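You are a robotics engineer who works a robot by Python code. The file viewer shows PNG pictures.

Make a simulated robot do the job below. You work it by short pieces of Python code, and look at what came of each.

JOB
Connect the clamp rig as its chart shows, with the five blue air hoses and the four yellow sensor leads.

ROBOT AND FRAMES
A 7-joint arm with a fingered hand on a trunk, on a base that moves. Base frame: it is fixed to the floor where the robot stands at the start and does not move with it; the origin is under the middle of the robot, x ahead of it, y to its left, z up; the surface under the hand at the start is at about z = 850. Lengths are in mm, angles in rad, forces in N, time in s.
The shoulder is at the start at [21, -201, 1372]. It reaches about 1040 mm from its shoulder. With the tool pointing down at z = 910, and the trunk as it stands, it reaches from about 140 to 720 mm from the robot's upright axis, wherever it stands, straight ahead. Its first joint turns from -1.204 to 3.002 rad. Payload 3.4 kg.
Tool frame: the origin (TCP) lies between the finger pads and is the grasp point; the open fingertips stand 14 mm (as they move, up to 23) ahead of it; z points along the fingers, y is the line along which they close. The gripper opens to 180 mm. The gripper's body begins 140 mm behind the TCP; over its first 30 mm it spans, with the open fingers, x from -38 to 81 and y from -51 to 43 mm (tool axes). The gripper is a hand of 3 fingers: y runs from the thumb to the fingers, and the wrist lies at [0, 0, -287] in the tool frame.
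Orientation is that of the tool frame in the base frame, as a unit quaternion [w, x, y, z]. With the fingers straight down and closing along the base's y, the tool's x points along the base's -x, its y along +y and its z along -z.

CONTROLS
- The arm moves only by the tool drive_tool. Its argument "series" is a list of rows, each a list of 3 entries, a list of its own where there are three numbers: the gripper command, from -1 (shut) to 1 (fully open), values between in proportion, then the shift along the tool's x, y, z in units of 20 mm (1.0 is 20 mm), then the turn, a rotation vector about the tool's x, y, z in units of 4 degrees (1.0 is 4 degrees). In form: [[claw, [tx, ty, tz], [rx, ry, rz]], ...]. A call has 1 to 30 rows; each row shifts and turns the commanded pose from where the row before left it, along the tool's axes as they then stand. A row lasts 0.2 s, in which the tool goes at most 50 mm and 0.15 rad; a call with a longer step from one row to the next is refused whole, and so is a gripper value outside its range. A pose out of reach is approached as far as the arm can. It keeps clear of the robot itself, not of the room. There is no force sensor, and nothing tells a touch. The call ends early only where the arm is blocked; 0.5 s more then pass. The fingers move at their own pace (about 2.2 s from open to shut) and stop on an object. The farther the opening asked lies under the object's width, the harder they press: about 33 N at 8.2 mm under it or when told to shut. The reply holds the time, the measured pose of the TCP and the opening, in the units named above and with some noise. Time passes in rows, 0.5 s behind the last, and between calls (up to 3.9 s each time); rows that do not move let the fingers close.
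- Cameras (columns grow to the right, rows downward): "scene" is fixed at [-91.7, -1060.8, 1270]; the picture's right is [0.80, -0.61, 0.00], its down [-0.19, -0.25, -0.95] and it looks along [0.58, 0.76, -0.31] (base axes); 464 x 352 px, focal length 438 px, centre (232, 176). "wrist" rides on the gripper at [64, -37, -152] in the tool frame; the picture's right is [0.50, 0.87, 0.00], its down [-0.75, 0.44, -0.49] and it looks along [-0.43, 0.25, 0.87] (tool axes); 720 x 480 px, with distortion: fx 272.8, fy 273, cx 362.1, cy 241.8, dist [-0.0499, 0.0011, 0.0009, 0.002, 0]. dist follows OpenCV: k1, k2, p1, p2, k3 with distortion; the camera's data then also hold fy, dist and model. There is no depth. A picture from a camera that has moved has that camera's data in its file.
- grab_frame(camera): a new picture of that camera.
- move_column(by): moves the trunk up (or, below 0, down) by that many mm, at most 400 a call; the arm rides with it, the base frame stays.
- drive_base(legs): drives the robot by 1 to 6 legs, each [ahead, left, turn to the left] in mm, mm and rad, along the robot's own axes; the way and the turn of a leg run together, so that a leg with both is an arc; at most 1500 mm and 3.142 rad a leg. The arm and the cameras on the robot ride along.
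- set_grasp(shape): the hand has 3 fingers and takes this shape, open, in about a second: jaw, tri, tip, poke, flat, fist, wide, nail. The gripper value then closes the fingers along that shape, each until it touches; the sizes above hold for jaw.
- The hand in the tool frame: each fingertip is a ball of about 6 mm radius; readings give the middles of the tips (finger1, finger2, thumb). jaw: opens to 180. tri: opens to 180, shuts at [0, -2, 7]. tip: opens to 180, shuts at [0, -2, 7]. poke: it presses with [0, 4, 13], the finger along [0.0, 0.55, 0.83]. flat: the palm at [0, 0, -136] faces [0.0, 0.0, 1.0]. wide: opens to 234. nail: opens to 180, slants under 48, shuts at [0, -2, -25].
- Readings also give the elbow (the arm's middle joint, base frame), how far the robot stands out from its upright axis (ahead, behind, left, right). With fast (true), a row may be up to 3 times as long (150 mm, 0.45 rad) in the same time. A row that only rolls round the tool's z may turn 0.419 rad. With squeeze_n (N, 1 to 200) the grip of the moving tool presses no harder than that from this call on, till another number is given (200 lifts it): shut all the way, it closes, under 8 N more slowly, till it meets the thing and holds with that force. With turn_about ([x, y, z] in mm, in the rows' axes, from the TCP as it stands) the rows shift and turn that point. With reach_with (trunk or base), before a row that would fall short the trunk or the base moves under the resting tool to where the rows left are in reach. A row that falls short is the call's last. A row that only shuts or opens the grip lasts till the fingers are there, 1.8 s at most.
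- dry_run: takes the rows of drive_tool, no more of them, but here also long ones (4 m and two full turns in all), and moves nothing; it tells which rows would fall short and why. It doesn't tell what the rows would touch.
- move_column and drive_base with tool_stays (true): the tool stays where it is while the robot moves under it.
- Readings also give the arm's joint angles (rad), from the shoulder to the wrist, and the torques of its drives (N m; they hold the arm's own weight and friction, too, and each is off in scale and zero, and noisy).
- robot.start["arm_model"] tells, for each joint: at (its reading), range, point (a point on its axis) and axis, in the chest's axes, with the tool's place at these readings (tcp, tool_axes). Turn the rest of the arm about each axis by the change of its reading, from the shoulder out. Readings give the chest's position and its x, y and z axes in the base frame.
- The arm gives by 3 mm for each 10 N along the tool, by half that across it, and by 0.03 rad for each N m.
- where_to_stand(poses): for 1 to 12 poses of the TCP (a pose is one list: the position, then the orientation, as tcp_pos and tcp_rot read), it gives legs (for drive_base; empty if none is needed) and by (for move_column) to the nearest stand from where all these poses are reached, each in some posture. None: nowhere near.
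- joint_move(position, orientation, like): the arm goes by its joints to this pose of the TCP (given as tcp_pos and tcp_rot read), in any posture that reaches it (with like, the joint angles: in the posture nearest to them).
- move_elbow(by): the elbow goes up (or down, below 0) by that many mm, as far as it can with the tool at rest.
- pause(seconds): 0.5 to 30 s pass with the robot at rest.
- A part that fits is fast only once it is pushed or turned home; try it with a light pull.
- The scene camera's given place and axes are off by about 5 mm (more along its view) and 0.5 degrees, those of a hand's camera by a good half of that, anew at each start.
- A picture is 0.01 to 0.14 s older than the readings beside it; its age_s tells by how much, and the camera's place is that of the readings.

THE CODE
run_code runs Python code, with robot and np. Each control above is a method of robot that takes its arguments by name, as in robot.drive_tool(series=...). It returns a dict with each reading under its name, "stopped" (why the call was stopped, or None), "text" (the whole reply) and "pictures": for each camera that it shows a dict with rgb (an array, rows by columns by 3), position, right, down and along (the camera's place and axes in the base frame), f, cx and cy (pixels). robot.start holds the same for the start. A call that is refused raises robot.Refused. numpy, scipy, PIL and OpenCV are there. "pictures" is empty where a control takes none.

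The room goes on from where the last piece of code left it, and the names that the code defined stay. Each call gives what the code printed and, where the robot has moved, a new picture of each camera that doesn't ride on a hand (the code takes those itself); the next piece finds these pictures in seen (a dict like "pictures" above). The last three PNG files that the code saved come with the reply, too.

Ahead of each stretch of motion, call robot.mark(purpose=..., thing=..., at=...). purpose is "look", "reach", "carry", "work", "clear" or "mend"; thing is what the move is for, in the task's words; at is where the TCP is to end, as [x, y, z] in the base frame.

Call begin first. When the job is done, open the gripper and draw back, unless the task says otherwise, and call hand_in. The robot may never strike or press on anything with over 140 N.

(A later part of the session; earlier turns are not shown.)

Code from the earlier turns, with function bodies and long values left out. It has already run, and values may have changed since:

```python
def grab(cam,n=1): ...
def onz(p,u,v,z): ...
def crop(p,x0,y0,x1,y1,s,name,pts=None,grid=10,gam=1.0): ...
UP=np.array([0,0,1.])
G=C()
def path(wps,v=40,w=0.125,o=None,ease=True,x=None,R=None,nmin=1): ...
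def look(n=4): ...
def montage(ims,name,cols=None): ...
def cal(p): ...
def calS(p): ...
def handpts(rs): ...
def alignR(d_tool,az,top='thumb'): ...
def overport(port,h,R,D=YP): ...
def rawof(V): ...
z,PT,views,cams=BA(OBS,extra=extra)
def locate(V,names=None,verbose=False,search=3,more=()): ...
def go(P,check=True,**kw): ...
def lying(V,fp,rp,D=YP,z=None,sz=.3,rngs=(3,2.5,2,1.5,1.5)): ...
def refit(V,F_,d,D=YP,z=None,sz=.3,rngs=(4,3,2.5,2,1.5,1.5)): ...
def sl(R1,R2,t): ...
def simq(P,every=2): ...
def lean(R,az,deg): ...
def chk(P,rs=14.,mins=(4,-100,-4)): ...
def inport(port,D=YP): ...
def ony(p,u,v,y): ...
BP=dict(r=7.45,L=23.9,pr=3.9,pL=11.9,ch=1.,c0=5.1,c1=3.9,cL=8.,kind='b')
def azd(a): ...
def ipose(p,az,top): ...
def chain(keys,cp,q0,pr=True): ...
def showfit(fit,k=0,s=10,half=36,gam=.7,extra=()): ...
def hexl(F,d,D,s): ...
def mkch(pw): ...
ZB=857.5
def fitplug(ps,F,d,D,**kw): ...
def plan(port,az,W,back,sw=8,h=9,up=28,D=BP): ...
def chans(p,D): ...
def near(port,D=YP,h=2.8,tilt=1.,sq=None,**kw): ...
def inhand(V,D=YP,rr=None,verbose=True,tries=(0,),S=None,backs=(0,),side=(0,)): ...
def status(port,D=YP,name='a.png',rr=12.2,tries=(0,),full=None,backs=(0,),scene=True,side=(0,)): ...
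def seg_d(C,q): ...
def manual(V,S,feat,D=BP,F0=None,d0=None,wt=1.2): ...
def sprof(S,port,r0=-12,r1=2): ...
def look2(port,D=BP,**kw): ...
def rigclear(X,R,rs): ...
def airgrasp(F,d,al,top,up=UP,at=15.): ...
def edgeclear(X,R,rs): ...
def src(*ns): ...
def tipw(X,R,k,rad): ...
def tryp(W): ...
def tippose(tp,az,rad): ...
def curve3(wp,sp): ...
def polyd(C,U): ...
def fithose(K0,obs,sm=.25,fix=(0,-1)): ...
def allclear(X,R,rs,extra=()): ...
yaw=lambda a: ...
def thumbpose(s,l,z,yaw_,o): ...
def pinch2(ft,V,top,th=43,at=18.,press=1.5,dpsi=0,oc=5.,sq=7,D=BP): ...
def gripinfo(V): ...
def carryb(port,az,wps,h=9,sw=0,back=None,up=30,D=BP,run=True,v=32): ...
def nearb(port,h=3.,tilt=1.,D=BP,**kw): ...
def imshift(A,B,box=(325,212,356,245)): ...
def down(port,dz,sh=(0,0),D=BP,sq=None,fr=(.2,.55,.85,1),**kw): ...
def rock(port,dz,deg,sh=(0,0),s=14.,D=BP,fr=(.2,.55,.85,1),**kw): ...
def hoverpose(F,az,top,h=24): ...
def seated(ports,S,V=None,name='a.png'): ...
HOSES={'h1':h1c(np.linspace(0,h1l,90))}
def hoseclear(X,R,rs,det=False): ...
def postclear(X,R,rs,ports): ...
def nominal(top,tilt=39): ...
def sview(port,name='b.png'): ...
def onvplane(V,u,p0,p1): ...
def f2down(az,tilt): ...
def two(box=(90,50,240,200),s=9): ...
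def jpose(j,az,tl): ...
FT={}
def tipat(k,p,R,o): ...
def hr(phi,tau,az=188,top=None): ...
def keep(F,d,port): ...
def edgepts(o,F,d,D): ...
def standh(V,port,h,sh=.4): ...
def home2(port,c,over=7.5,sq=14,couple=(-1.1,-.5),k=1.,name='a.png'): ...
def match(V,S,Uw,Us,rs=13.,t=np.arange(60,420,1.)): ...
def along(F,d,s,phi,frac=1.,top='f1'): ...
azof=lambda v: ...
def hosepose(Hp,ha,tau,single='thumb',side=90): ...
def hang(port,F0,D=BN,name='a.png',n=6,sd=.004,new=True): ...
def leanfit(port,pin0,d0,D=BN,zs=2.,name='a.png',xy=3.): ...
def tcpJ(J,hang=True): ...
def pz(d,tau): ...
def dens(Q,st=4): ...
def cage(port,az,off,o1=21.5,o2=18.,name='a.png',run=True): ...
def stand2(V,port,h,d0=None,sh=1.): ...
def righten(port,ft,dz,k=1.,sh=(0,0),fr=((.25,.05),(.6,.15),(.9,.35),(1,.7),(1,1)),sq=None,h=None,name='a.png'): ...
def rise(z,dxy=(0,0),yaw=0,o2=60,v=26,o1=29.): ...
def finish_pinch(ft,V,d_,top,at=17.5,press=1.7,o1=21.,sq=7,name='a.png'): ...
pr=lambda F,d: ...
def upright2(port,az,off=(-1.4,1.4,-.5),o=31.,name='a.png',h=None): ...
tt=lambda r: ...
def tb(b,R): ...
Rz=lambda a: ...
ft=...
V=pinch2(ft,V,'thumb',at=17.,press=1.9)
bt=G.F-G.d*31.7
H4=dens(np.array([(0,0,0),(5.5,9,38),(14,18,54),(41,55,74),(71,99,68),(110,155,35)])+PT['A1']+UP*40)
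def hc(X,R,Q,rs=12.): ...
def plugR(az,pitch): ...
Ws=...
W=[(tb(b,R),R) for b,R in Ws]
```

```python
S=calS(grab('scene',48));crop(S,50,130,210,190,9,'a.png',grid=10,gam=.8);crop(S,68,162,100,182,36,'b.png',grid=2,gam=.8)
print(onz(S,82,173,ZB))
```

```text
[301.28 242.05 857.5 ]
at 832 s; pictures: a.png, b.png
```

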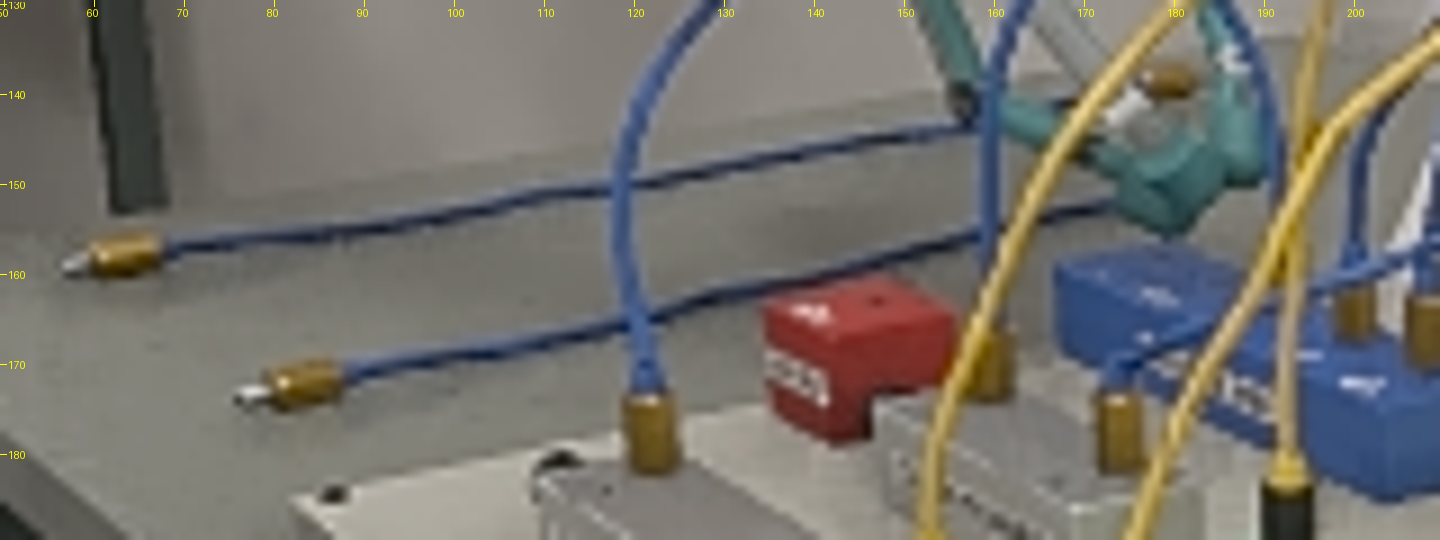

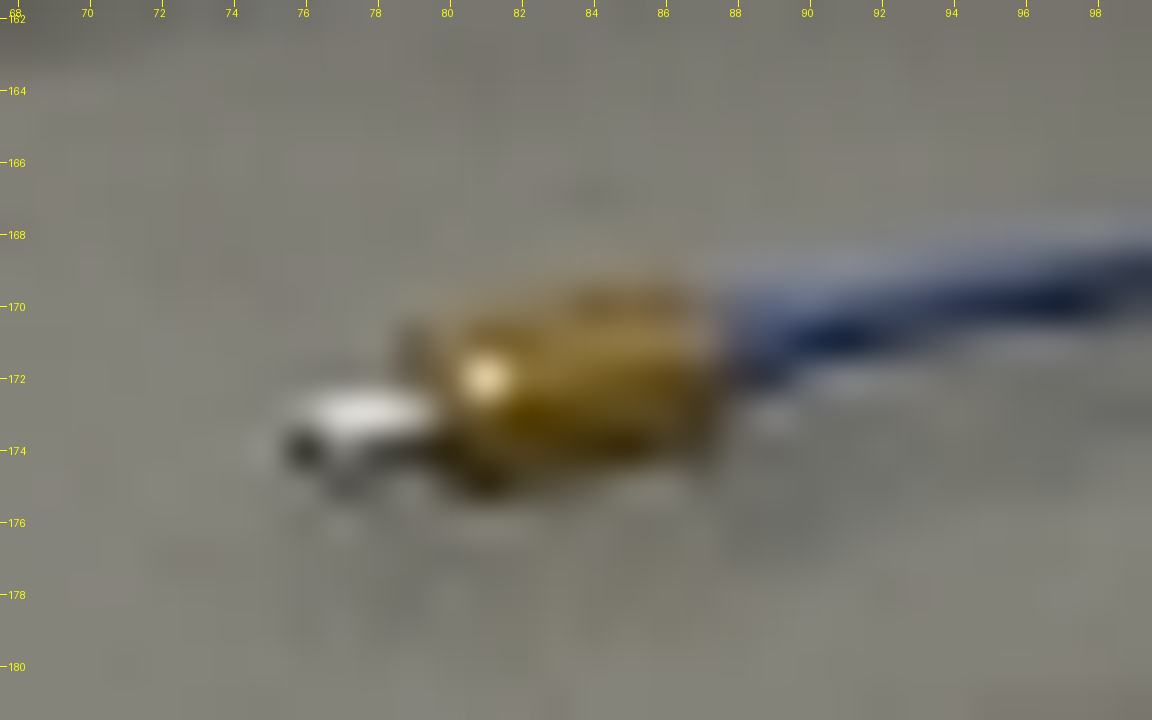

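```python
off=np.array([-2.5,2.3,.5])
def tp(c,R):return np.array(c,float)-R@[0,0,7]-off
Ra=hr(100,43,100,'thumb');Rb=hr(84,45,84,'thumb')
W=[(tp((558,47,958),Ra),Ra),(tp((557,30,969),Rb),Rb),(tp((553,12,970),Rb),Rb),(tp((548,-5,968),Rb),Rb)]
P=path(W,v=11,w=.08,o=0.)
for x,R,o in P: print(x.round(),hoseclear(x+off,R,7),postclear(x+off,R,7,['B1','A2']))
if chk(P,7):
    robot.mark(purpose='work',thing='third blue air hose, its arch bent clear of ports A1 and AIR',at=P[-1][0].tolist())
    go(P,squeeze_n=5);V,S=two((100,70,240,200),9);V=locate(V)
```

```text
[555.  57. 942.] {'h1': [77, 73, 82, 190, 239], 'h2': [117, 95, 122, 143, 227], 'h3': [33, -6, 40, 37, 113]} [32, 70]
[558.  55. 952.] {'h1': [76, 72, 80, 192, 239], 'h2': [115, 96, 120, 147, 229], 'h3': [28, -9, 35, 47, 119]} [35, 70]
[559.  52. 959.] {'h1': [73, 71, 78, 193, 238], 'h2': [111, 96, 117, 150, 230], 'h3': [22, -5, 30, 55, 123]} [38, 71]
[560.  48. 964.] {'h1': [70, 69, 75, 193, 235], 'h2': [108, 96, 114, 152, 230], 'h3': [17, -2, 25, 60, 127]} [40, 70]
[560.  44. 968.] {'h1': [67, 66, 72, 193, 232], 'h2': [104, 96, 110, 155, 230], 'h3': [11, -2, 20, 65, 130]} [41, 70]
[560.  40. 971.] {'h1': [63, 63, 68, 191, 228], 'h2': [98, 95, 106, 156, 229], 'h3': [6, -1, 14, 68, 132]} [40, 68]
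[560.  34. 973.] {'h1': [57, 59, 63, 187, 221], 'h2': [92, 93, 100, 155, 226], 'h3': [0, 0, 8, 70, 133]} [39, 65]
[559.  25. 974.] {'h1': [49, 51, 54, 179, 213], 'h2': [83, 86, 91, 147, 217], 'h3': [-4, -1, -1, 65, 128]} [37, 59]
[556.  13. 974.] {'h1': [38, 41, 44, 170, 202], 'h2': [72, 75, 80, 135, 206], 'h3': [4, 7, -5, 57, 119]} [36, 51]
[553.   3. 973.] {'h1': [28, 32, 34, 160, 192], 'h2': [62, 66, 70, 124, 195], 'h3': [14, 17, -3, 50, 110]} [35, 44]
[551.  -2. 972.] {'h1': [23, 28, 29, 155, 187], 'h2': [57, 61, 65, 119, 189], 'h3': [18, 22, -2, 46, 106]} [34, 41]
rows 11 min clearance chart/rig/table [94.45 28.98 75.48] [10  0  0]
every row is in reach
t 834.5 stop None tcp [548.5  -2.8 973.3] err [-2.52 -0.42  0.85] rot err [ 0.26 -0.57  0.15] open 0.0
  tips [[4.9, 1.8, 8.1], [-4.4, 2.6, 8.8], [0.4, -4.1, 8.1]] q [1.225, 0.707, -1.796, 1.415, 0.89, -1.733, 2.555]
locate ['A1', 'P', 'AIR'] rms px 0.07 tool-cmd [-1.68  1.48  1.15] [ 0.37 -0.44 -0.13]
at 851 s; pictures: scene, a.png, b.png
```

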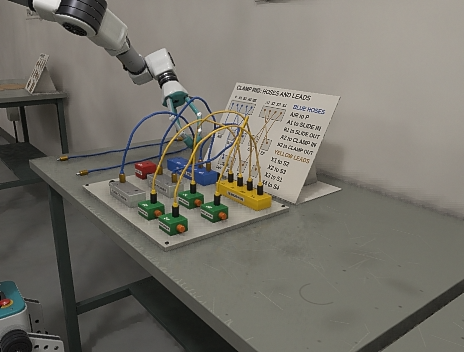

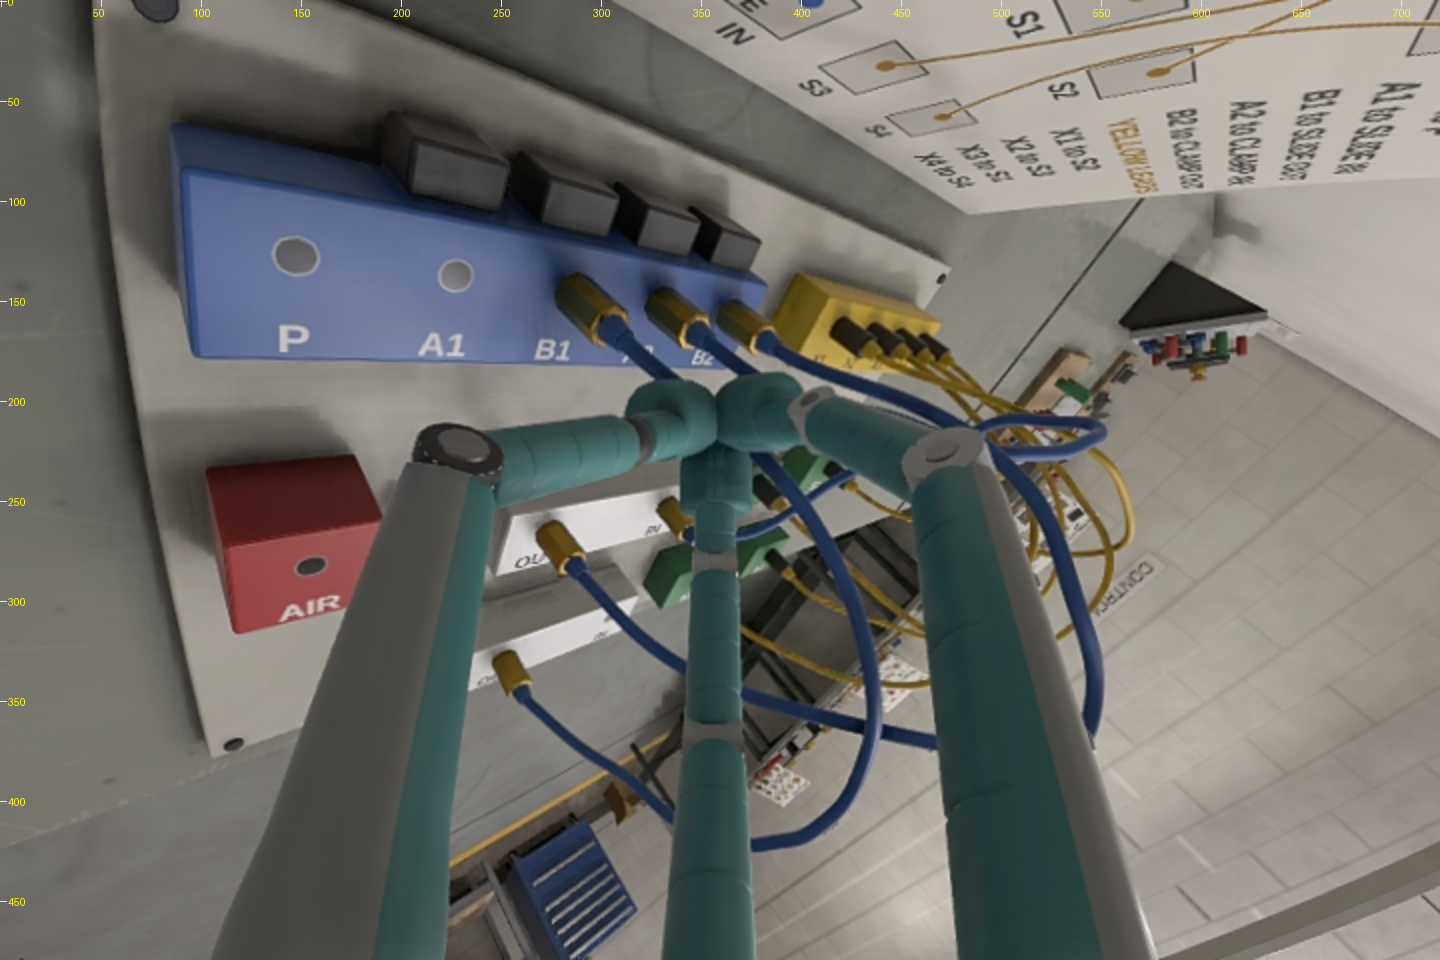

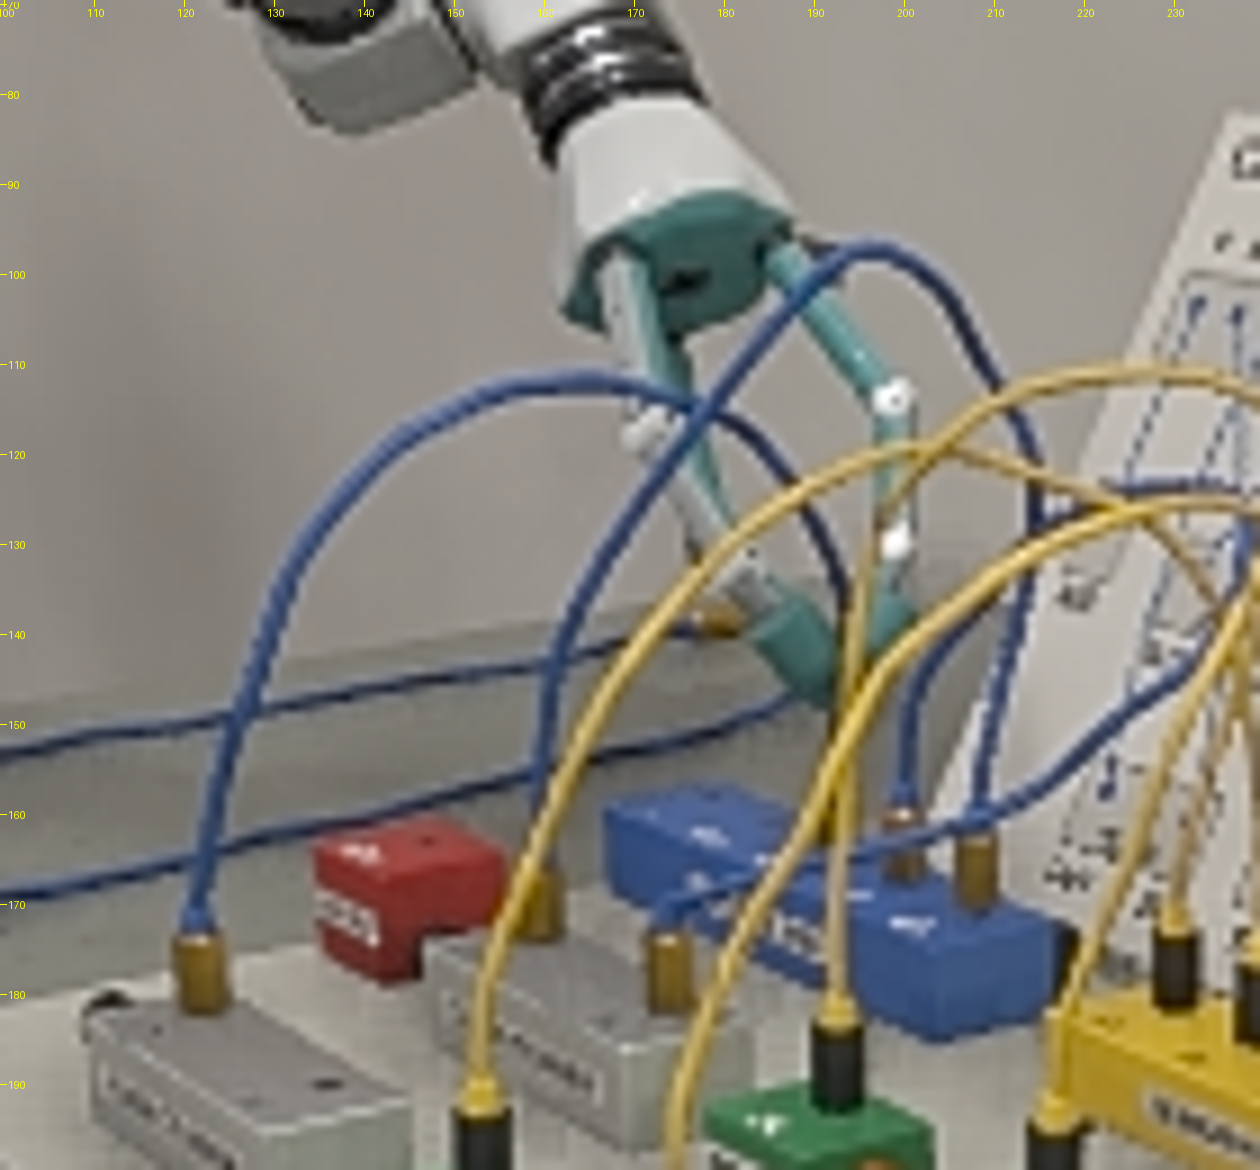

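```python
Rc=hr(120,30,100,'thumb');Rd=hr(160,5,100,'thumb')
P=path([(G.x+[6,40,2],G.R),((550,130,990),Rc),((470,215,1020),Rd)],v=26,w=.13,o=[0,14,26])
for x,R,o in P: print(x.round(),hoseclear(x,R,o/2+6)['h3'])
if chk(P,19):
    robot.mark(purpose='mend',thing='fourth blue air hose, dropped plug',at=[312,244,866])
    go(P);V,S=two((100,70,240,200),9);V=locate(V)
```

```text
[554.  11. 973.] [7, 9, -6, 54, 116]
[557.  36. 974.] [-1, -1, 6, 71, 134]
[557.  57. 976.] [18, -8, 27, 82, 145]
[556.  77. 979.] [35, -1, 44, 93, 155]
[554.  95. 982.] [48, 7, 55, 103, 166]
[553. 112. 986.] [59, 16, 64, 113, 176]
[550. 128. 990.] [69, 24, 72, 122, 185]
[546. 143. 993.] [79, 33, 80, 130, 194]
[538. 158. 998.] [88, 40, 86, 136, 201]
[ 527.  172. 1002.] [96, 46, 93, 142, 207]
[ 513.  185. 1007.] [103, 53, 99, 147, 213]
[ 497.  198. 1012.] [112, 60, 102, 151, 219]
[ 479.  210. 1017.] [119, 66, 107, 155, 224]
[ 470.  215. 1020.] [122, 69, 111, 157, 227]
rows 14 min clearance chart/rig/table [97.32 51.16 97.66] [0 0 0]
every row is in reach
t 856.6 stop None tcp [ 469.6  213.8 1019.5] err [-0.4 -1.2 -0.5] rot err [ 0.51 -0.82  0.15] open 23.9
  tips [[15.9, 10.6, 7.9], [-17.0, 10.7, 8.8], [0.7, -19.5, 7.6]] q [1.34, 0.944, -1.669, 2.051, 1.253, -1.447, 1.501]
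locate ['SI', 'A1', 'P'] rms px 0.06 tool-cmd [-1.34  1.5   1.19] [ 0.46 -0.7   0.15]
at 857 s; pictures: scene, a.png, b.png
```

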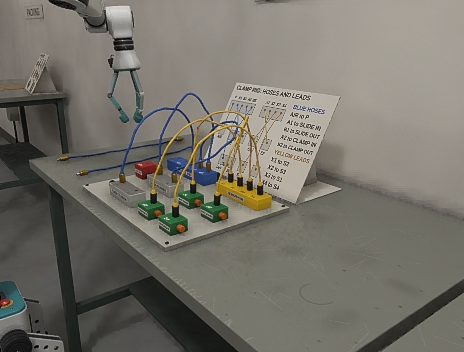

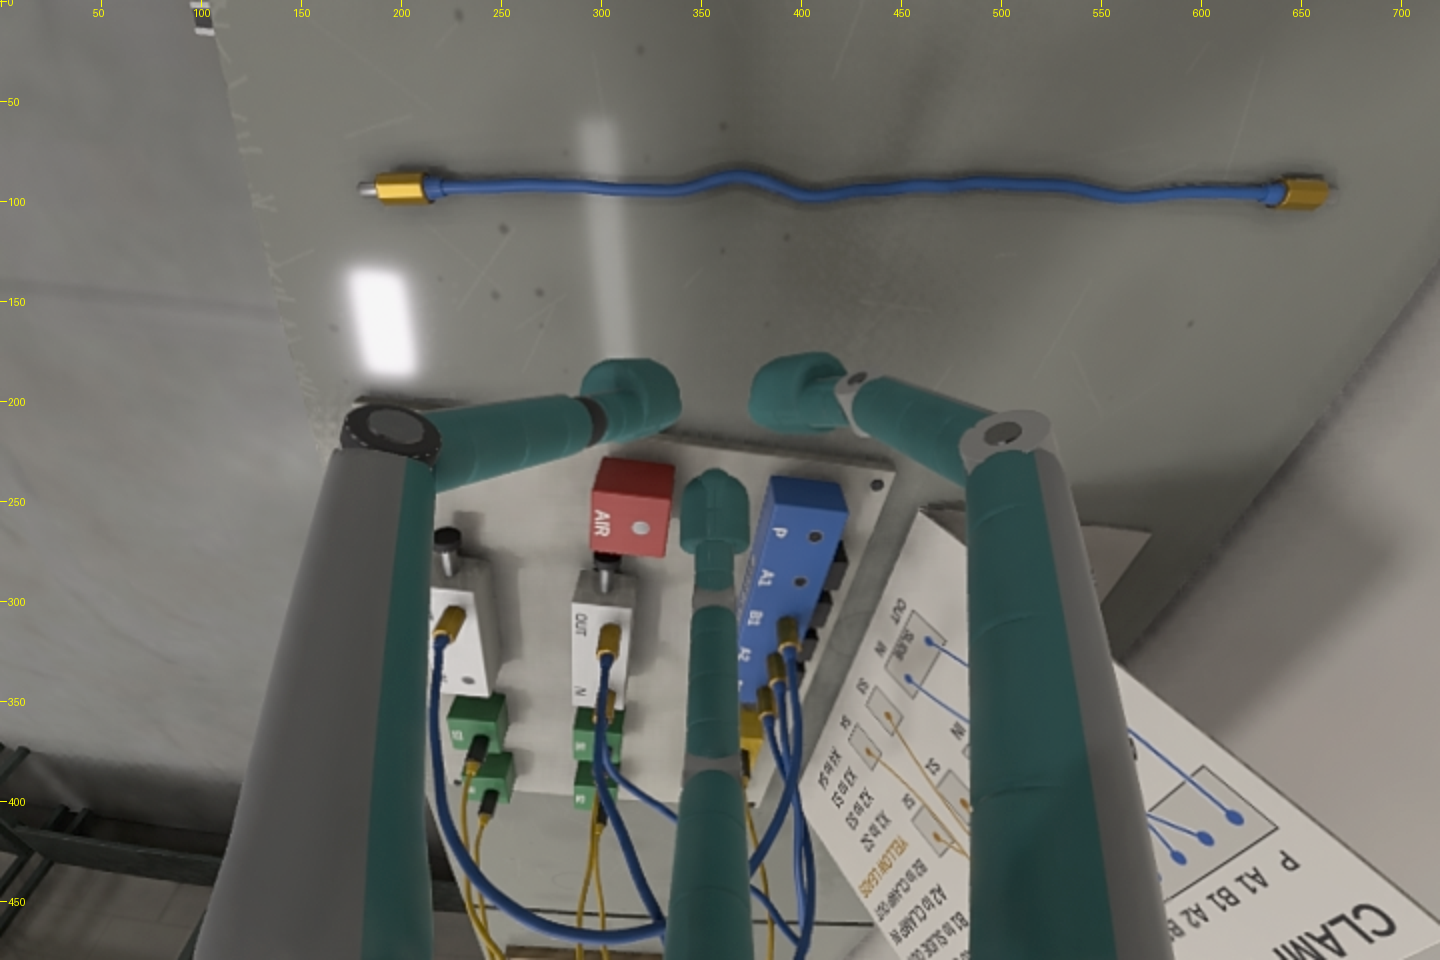

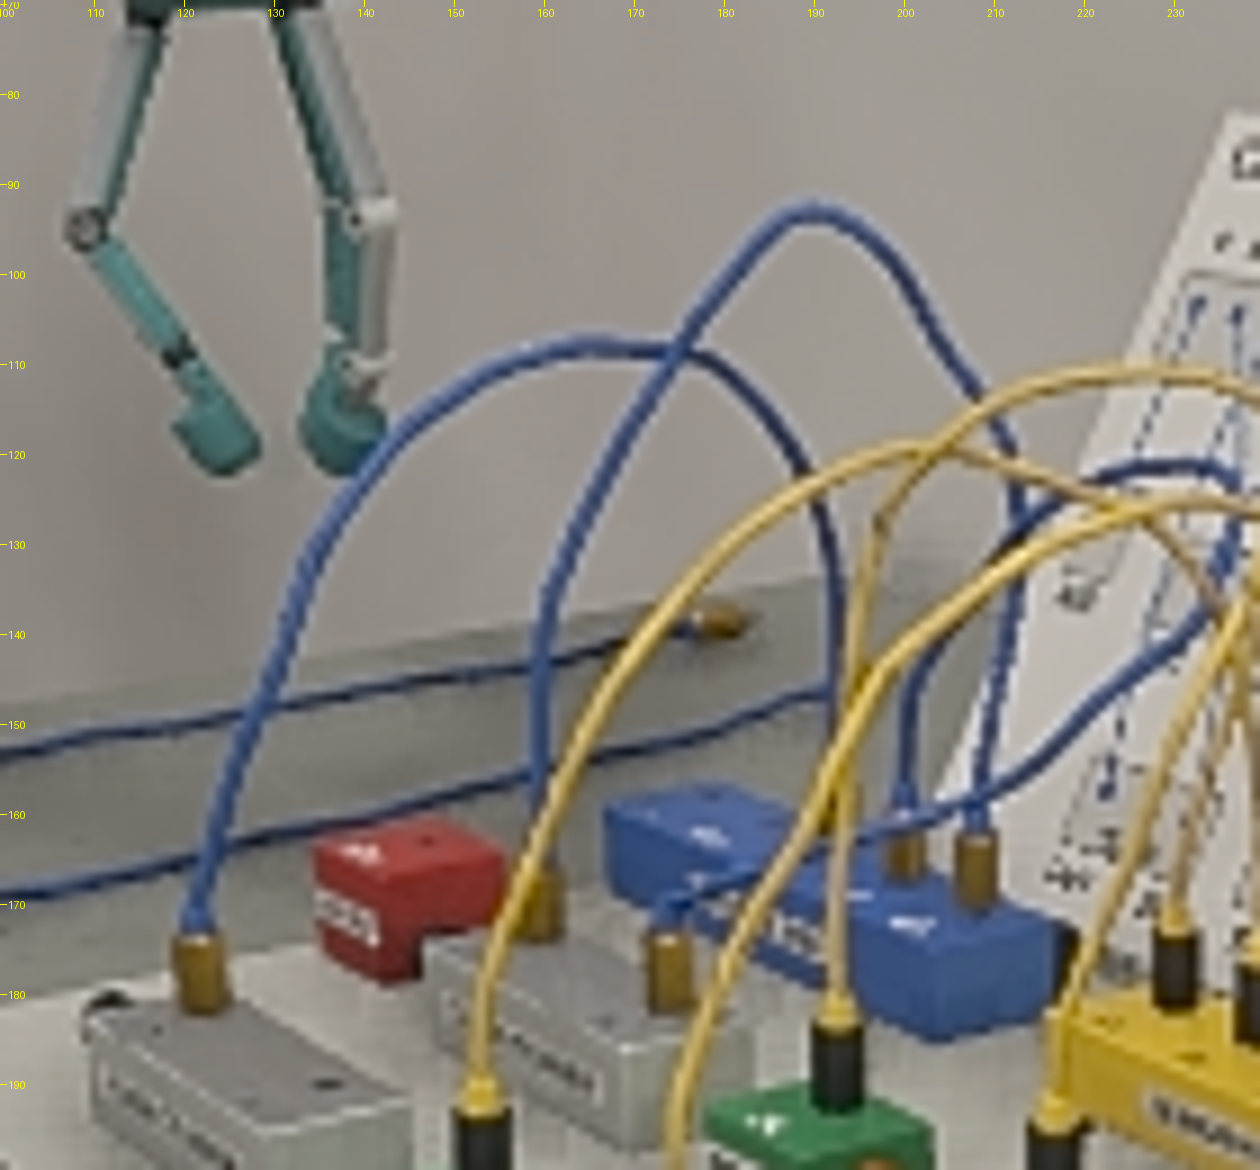

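```python
sp=[(122,169),(125,158),(129,148),(134,132),(141,120.5),(150,113),(158,109.3),(166,107.8),(176,108.8),(183,114),(189,122),(192,133),(192,146),(192,156)]
match(V,S,[(218,340),(217,370),(222,400),(235,432),(260,457),(295,468),(325,466),(378,430),(392,400),(398,370),(398,345)],sp,19.,t=np.arange(100,480,1.))
fn=lying(V,(188,94),(213,94),BP,ZB,sz=.05);ff=lying(V,(661,95),(642,96.5),BP,ZB,sz=.05)
montage([showfit(fn,s=10,half=36),showfit(ff,s=10,half=36)],'a.png')
```

```text
(218, 340) [([330.0, -25.0, 951.0], 254.9)]
(217, 370) [([341.0, -35.0, 985.0], 246.5)]
(222, 400) [([362.0, -26.0, 1022.0], 221.5)]
(235, 432) [([386.0, -25.0, 1053.0], 203.1)]
(260, 457) [([415.0, -27.0, 1072.0], 191.2)]
(295, 468) [([450.0, -27.0, 1079.0], 182.8)]
(325, 466) [([479.0, -27.0, 1076.0], 181.6), ([483.0, -87.0, 1059.0], 242.9)]
(378, 430) [([519.0, 32.0, 1063.0], 131.8), ([527.0, 2.0, 1051.0], 164.6)]
(392, 400) [([521.0, 79.0, 1058.0], 90.6), ([546.0, -2.0, 1019.0], 181.3)]
(398, 370) [([518.0, 113.0, 1052.0], 61.3), ([556.0, 3.0, 985.0], 188.6)]
(398, 345) [([513.0, 135.0, 1046.0], 43.2), ([558.0, 9.0, 954.0], 195.9)]
F [293.38 243.08 857.5 ] az -170.8 dz -0.04 sd [0.16 0.11 0.05 0.01 0.01] rms 0.33 [95]
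F [777.44 333.74 857.5 ] az 11.4 dz -0.01 sd [0.21 0.11 0.05 0.01 0.01] rms 0.29 [76]
at 857 s; pictures: a.png
```

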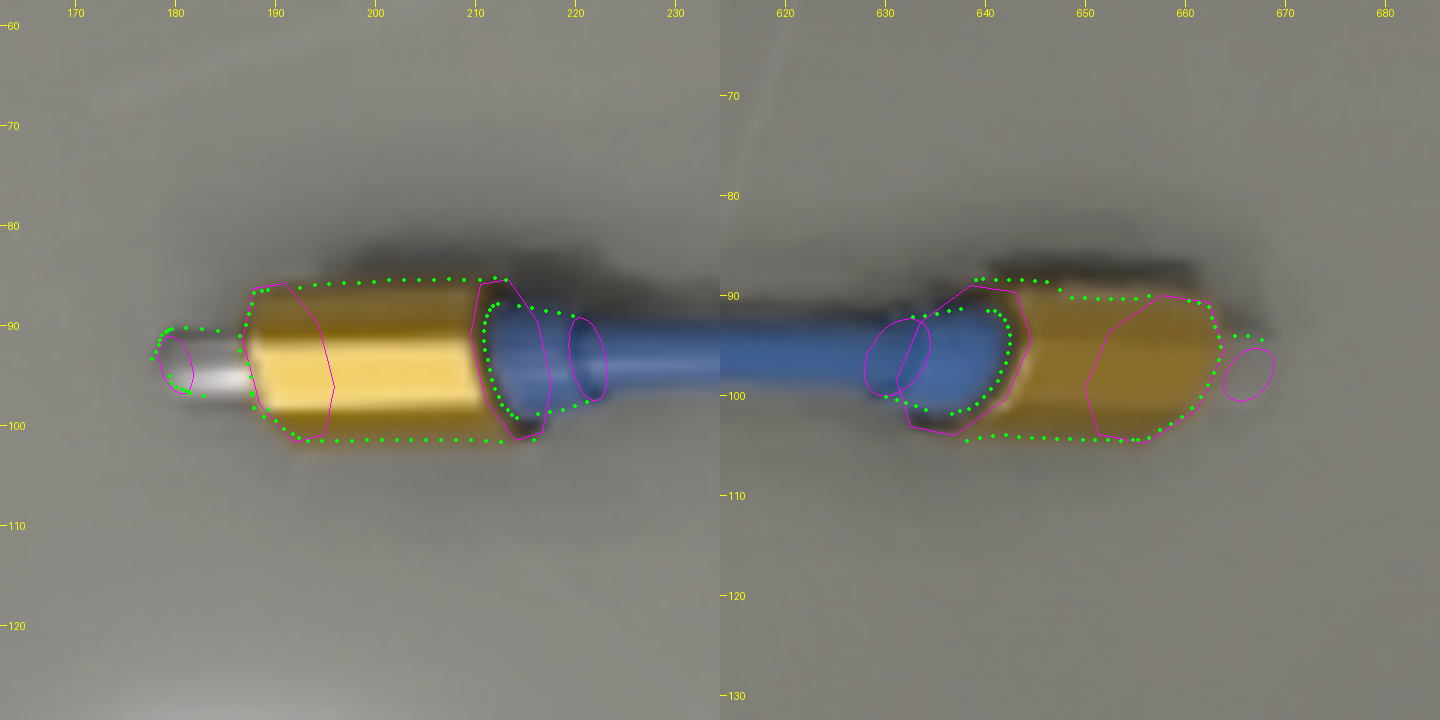

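```python
HOSES['h3']=dens([(322.5,-21,929),(330,-25,951),(341,-30,985),(362,-26,1022),(386,-25,1053),(415,-27,1072),(450,-25,1079),(479,-20,1076),(505,-8,1066),(527,0,1051),(546,-2,1019),(556,3,985),(558,9,954),(558,9,929)])
FT['h4n']=fn;FT['h4f']=ff
Xh,Rh=hoverpose(fn['F'],189.2,'thumb');Xh=Xh+[3,0,1.]
P=path([((365,245,965),sl(G.R,Rh,.7)),(Xh,Rh)],v=34,w=.13,o=[26,26])
if chk(P,19):
    go(P);V=locate(cal(look(6)));G.V=V
    ft=refit(V,fn['F']-[0,1,0],fn['d'],BP,ZB,sz=.05);fz=refit(V,ft['F'],ft['d'],BP,ZB,sz=5,rngs=(2,1.5,1.5))
    montage([showfit(ft,s=10,half=40)],'a.png')
```

```text
rows 9 min clearance chart/rig/table [225.5  111.74  22.13] [8 8 8]
every row is in reach
t 859.0 stop None tcp [314.8 245.2 890.3] err [ 0.18 -0.83 -0.46] rot err [ 0.51 -0.59 -0.2 ] open 24.0
  tips [[15.9, 10.6, 7.9], [-17.0, 10.7, 8.8], [0.7, -19.5, 7.6]] q [1.133, 0.585, -1.754, 1.47, 1.798, -1.702, 0.75]
locate [] rms px 0.00 tool-cmd [-0.13 -0.78  0.88] [ 0.45 -0.58 -0.19]
F [293.67 240.09 857.5 ] az -170.3 dz -0.02 sd [0.13 0.11 0.05 0.   0.01] rms 0.35 [79]
F [292.16 238.84 855.09] az -170.8 dz 0.00 sd [0.69 0.56 1.08 0.   0.01] rms 0.31 [80]
at 859 s; pictures: scene, a.png
```

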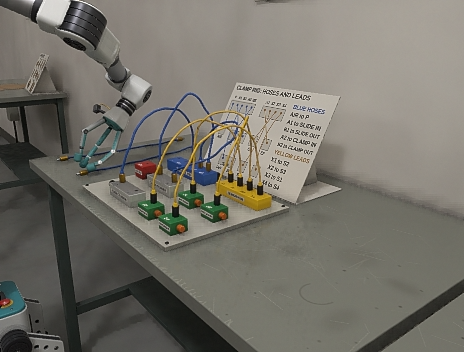

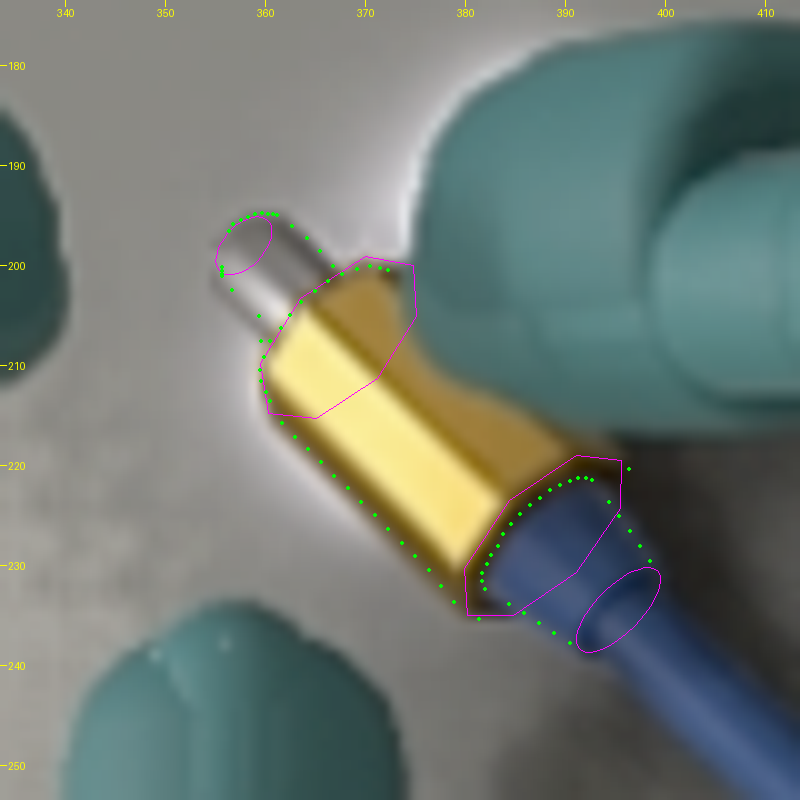

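```python
V=pinch2(ft,V,'thumb',at=20.5,press=1.9)
print(np.linalg.norm(V['tips'][0]-V['tips'][1]))
showfit(G.ft,s=10,half=45).save('a.png')
```

```text
t 861.3 stop None tcp [313.8 244.3 863.9] err [-0.67 -0.13 -0.58] rot err [ 0.63 -0.51 -0.28] open 14.9
  tips [[11.4, 4.5, 5.7], [-12.3, 3.8, 6.8], [-0.5, -10.3, 5.9]] q [1.093, 0.548, -1.761, 1.393, 1.768, -1.686, 0.705]
locate [] rms px 0.00 tool-cmd [ 0.16 -0.88  1.45] [ 0.48 -0.47 -0.21]
F [-1.22 -8.58 22.22] d [-0.   -0.69  0.72] tilt 43.8 rms 0.25 [40] [-20.99 -19.68 -10.58] [12.75 11.25 12.56]
tip radii [12.3 12.9 10.3] plug at tip plane: along top -6.0 side -1.2
23.735837882830264
at 861 s; pictures: scene, a.png
```

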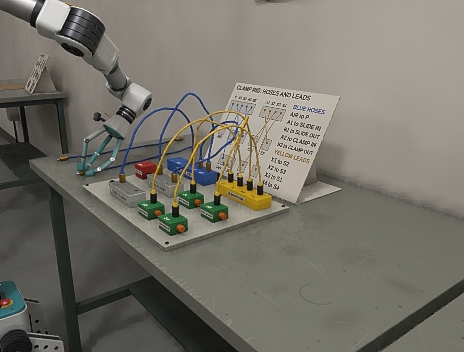

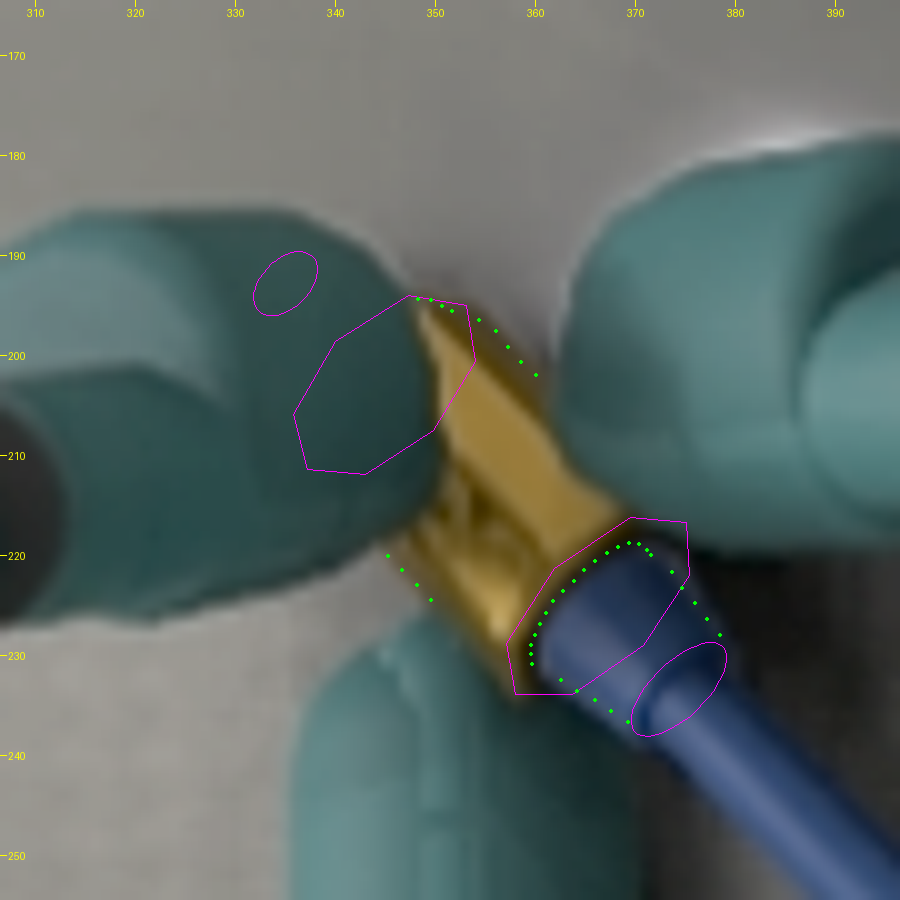

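```python
bt=G.F-G.d*31.7
for az in(135,145,155,165):
    Ri=alignR(G.d,az,'thumb');Xi=overport(PT['A1'],-4,Ri,BP)
    print(az,hoseclear(Xi,Ri,12),'own',hc(Xi,Ri,H4[5:]),postclear(Xi,Ri,12,['B1']),rigclear(Xi,Ri,12))
Ws=[((346,222,925),plugR(188,12)),((410,170,983),plugR(176,44)),((500,112,984),plugR(160,78))]
W=[(tb(b,R),R) for b,R in Ws]
carryb('A1',155,W,h=10,back=(.3,0),up=14,run=False,v=28)
for x,R,o in G.P[2::2]:print(x.round(),round(np.linalg.norm(x+R@bt-[746,327.5,857])),hoseclear(x,R,12)['h3'])
```

```text
135 {'h1': [80, 63, 83, 171, 231], 'h2': [120, 74, 123, 108, 200], 'h3': [40, 25, 45, 99, 178]} own [16, 20, 36, 88, 115] [21] [ 93.   10.3 181.   44.3  33.6]
145 {'h1': [81, 59, 82, 163, 227], 'h2': [121, 67, 118, 91, 183], 'h3': [41, 21, 44, 88, 171]} own [16, 20, 36, 96, 129] [19] [ 94.1  10.3 169.1  44.3  27.8]
155 {'h1': [82, 53, 80, 153, 221], 'h2': [122, 62, 104, 73, 164], 'h3': [42, 17, 42, 75, 162]} own [16, 21, 36, 100, 139] [17] [ 85.5  10.3 153.9  44.3  23.9]
165 {'h1': [83, 48, 78, 143, 213], 'h2': [115, 54, 87, 55, 144], 'h3': [43, 12, 41, 60, 151]} own [17, 21, 37, 103, 144] [16] [ 74.3  10.3 140.6  44.3  21.4]
rows 20 min clearance chart/rig/table [100.37  22.93   1.68] [19 19  0]
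every row is in reach
[321. 244. 885.] 424 [271, 232, 254, 225, 315]
[330. 227. 923.] 421 [250, 213, 237, 206, 296]
[350. 206. 954.] 413 [231, 183, 218, 188, 276]
[377. 186. 977.] 401 [219, 155, 204, 171, 260]
[407. 165. 983.] 386 [204, 134, 187, 156, 245]
[442. 147. 981.] 368 [173, 115, 176, 145, 234]
[479. 125. 978.] 354 [133, 93, 138, 131, 221]
[520.  87. 972.] 349 [80, 54, 82, 100, 190]
[549.  54. 955.] 353 [42, 19, 39, 73, 160]
at 861 s; pictures: scene
```

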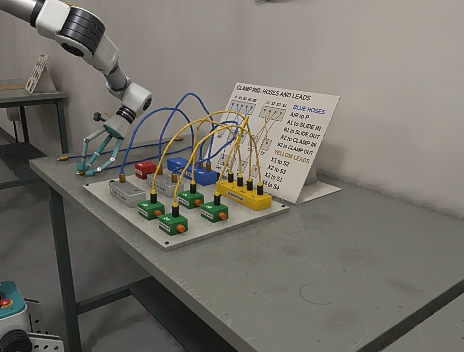

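```python
carryb('A1',155,W,h=10,back=(.3,0),up=14,v=28)
crop(G.S,130,80,240,180,10,'c.png',grid=10,gam=.8)
```

```text
rows 20 min clearance chart/rig/table [100.37  22.93   1.68] [19 19  0]
every row is in reach
t 866.0 stop None tcp [548.9  54.  942.6] err [-0.51 -0.3   1.53] rot err [ 0.42 -0.76 -0.17] open 12.7
  tips [[11.0, 5.5, 7.6], [-11.1, 5.3, 6.7], [0.1, -7.5, 6.2]] q [0.925, 1.138, -1.737, 1.895, 0.075, -1.049, 1.916]
locate ['SI', 'P'] rms px 0.03 tool-cmd [-0.71  2.18  2.13] [ 0.4  -0.56 -0.22]
F [-0.53 -5.07 23.07] d [ 0.01 -0.62  0.78] tilt 38.4 rms 0.27 [32, 36] [-18.61 -19.34 -11.7 ] [11.73 10.64 12.4 ]
pin-port [ 3.79  1.28 14.08] (wrist only [ 5.39 -0.25 14.  ] ) dir [ 0.1  -0.03 -0.99]
tip radii [12.3 12.3  7.5] plug at tip plane: along top -7.7 side -0.7
at 866 s; pictures: scene, a.png, b.png, c.png
```

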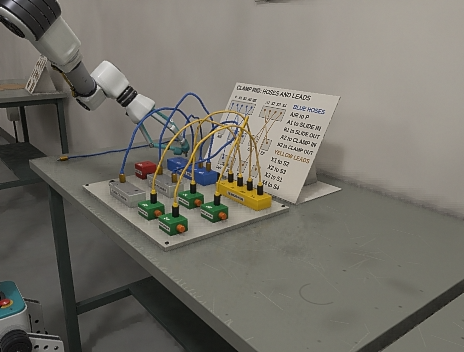

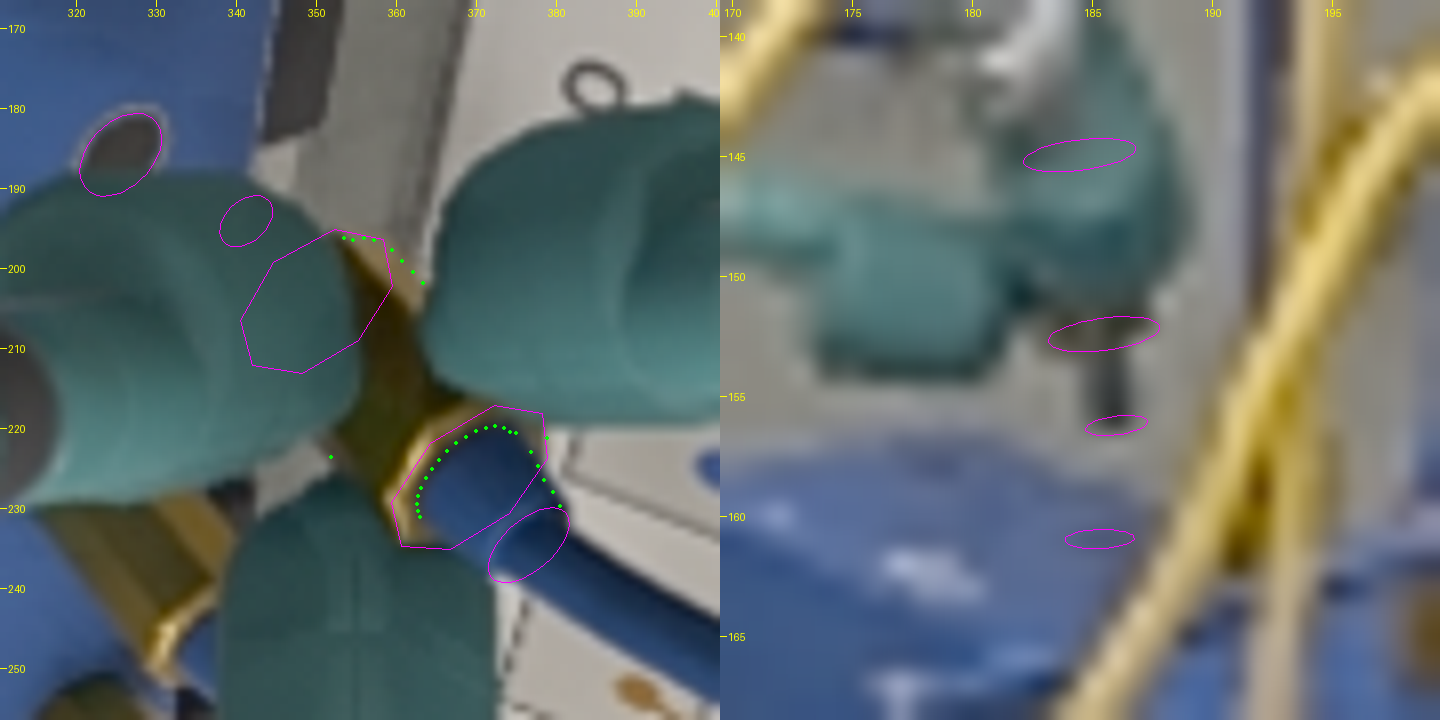

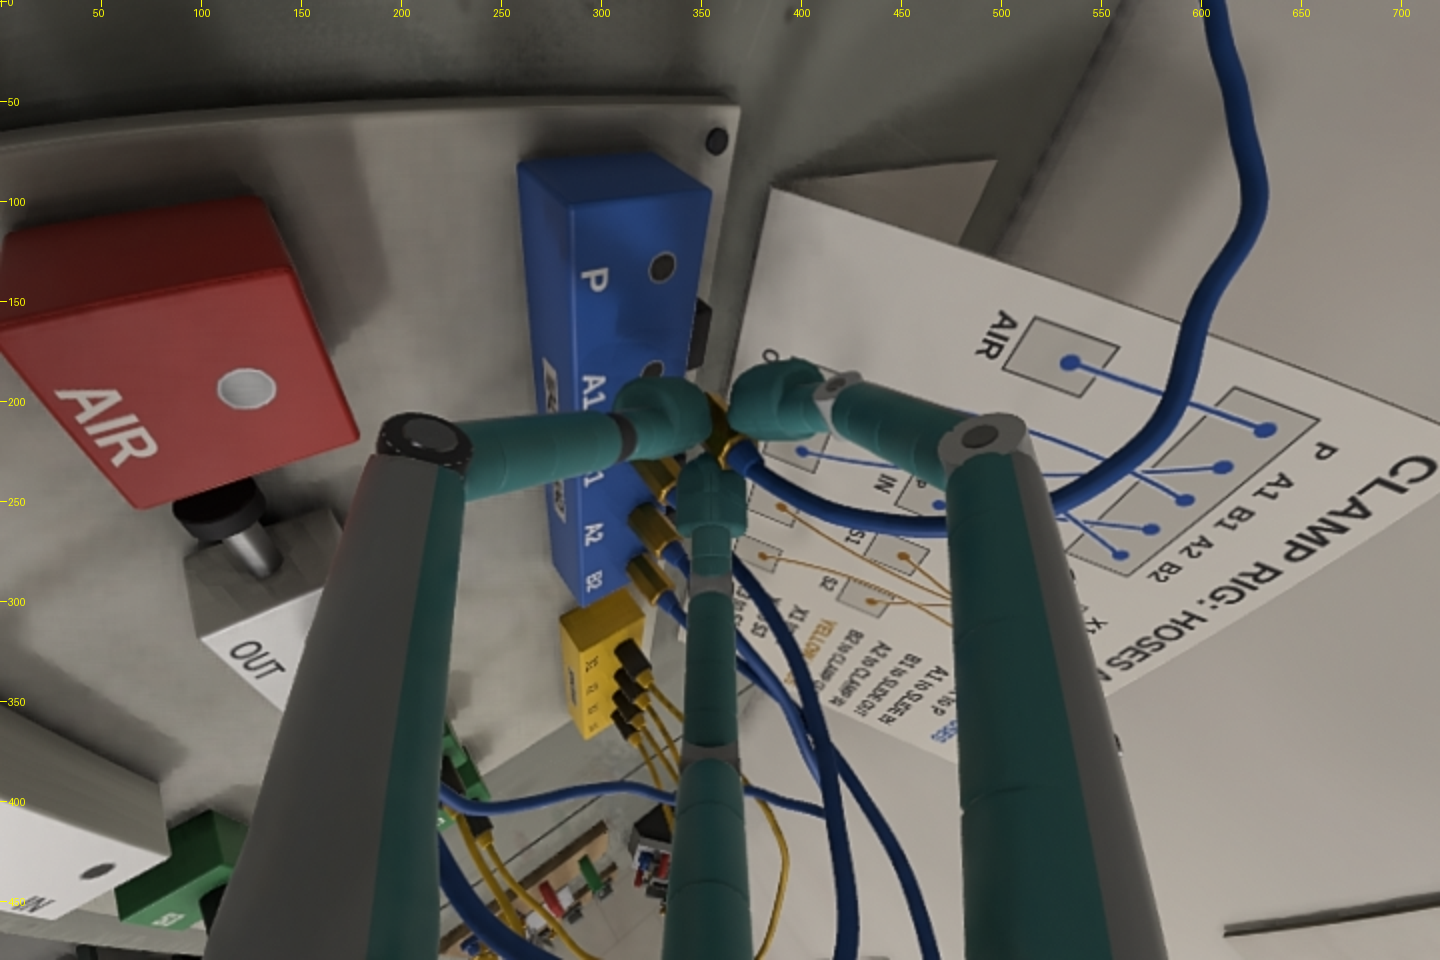

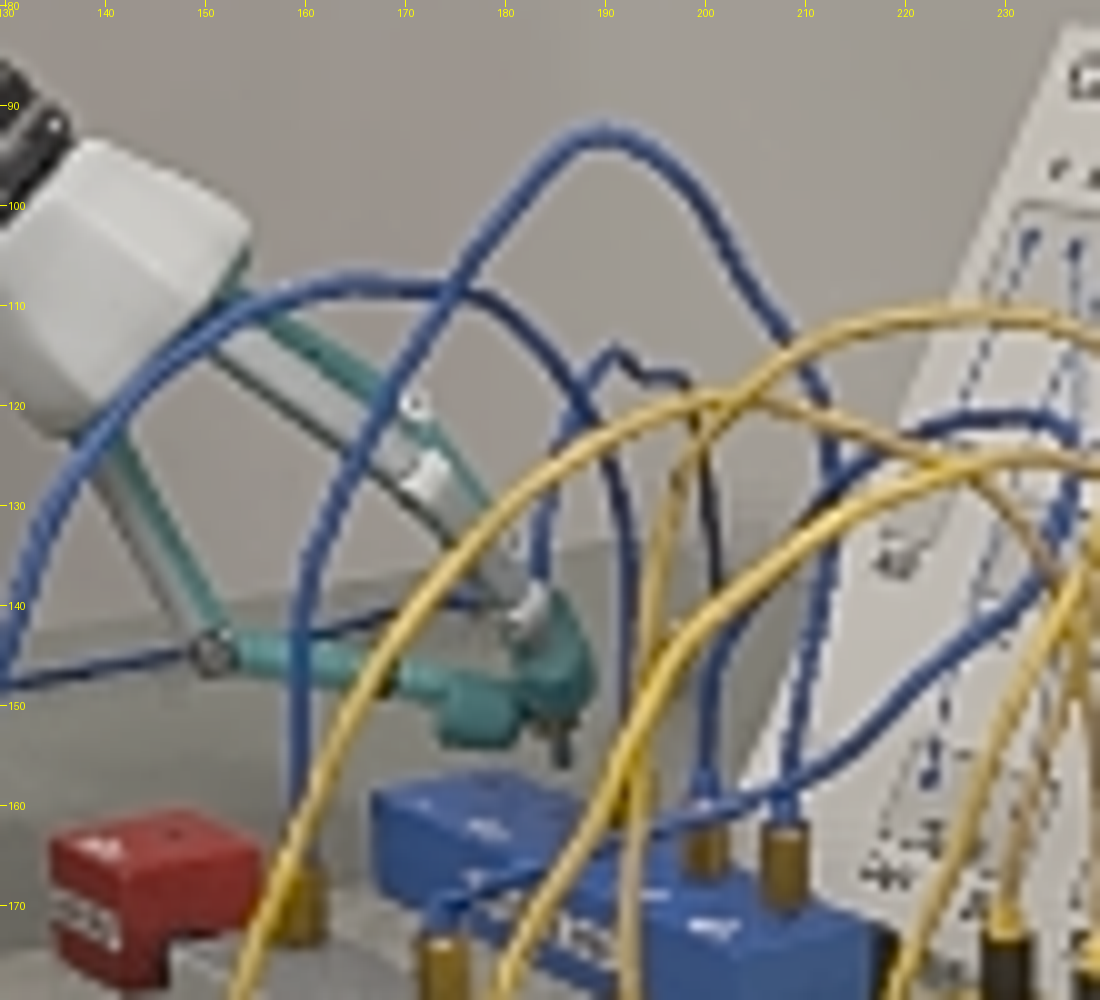

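```python
nearb('A1',3.5,.9,side=(0,-5,5));sview('A1')
```

```text
t 867.1 stop None tcp [547.7  52.6 931.5] err [-0.83  0.33 -0.09] rot err [ 0.55 -0.64 -0.09] open 12.7
  tips [[11.0, 5.5, 7.6], [-11.1, 5.3, 6.7], [0.1, -7.5, 6.2]] q [0.99, 1.131, -1.768, 1.881, 0.225, -1.023, 1.833]
locate ['SI', 'P'] rms px 0.03 tool-cmd [-1.12  2.22  1.57] [ 0.56 -0.51 -0.17]
F [-0.97 -5.26 24.68] d [ 0.01 -0.65  0.76] tilt 40.2 rms 0.27 [32, 38] [-19.81 -20.7  -12.65] [12.58 10.45 13.7 ]
pin-port [-0.13 -0.36  1.55] (wrist only [-0.05 -0.22  2.19] ) dir [-0.02  0.02 -1.  ]
tip radii [12.3 12.3  7.5] plug at tip plane: along top -9.7 side -1.3
at 867 s; pictures: scene, a.png, b.png
```

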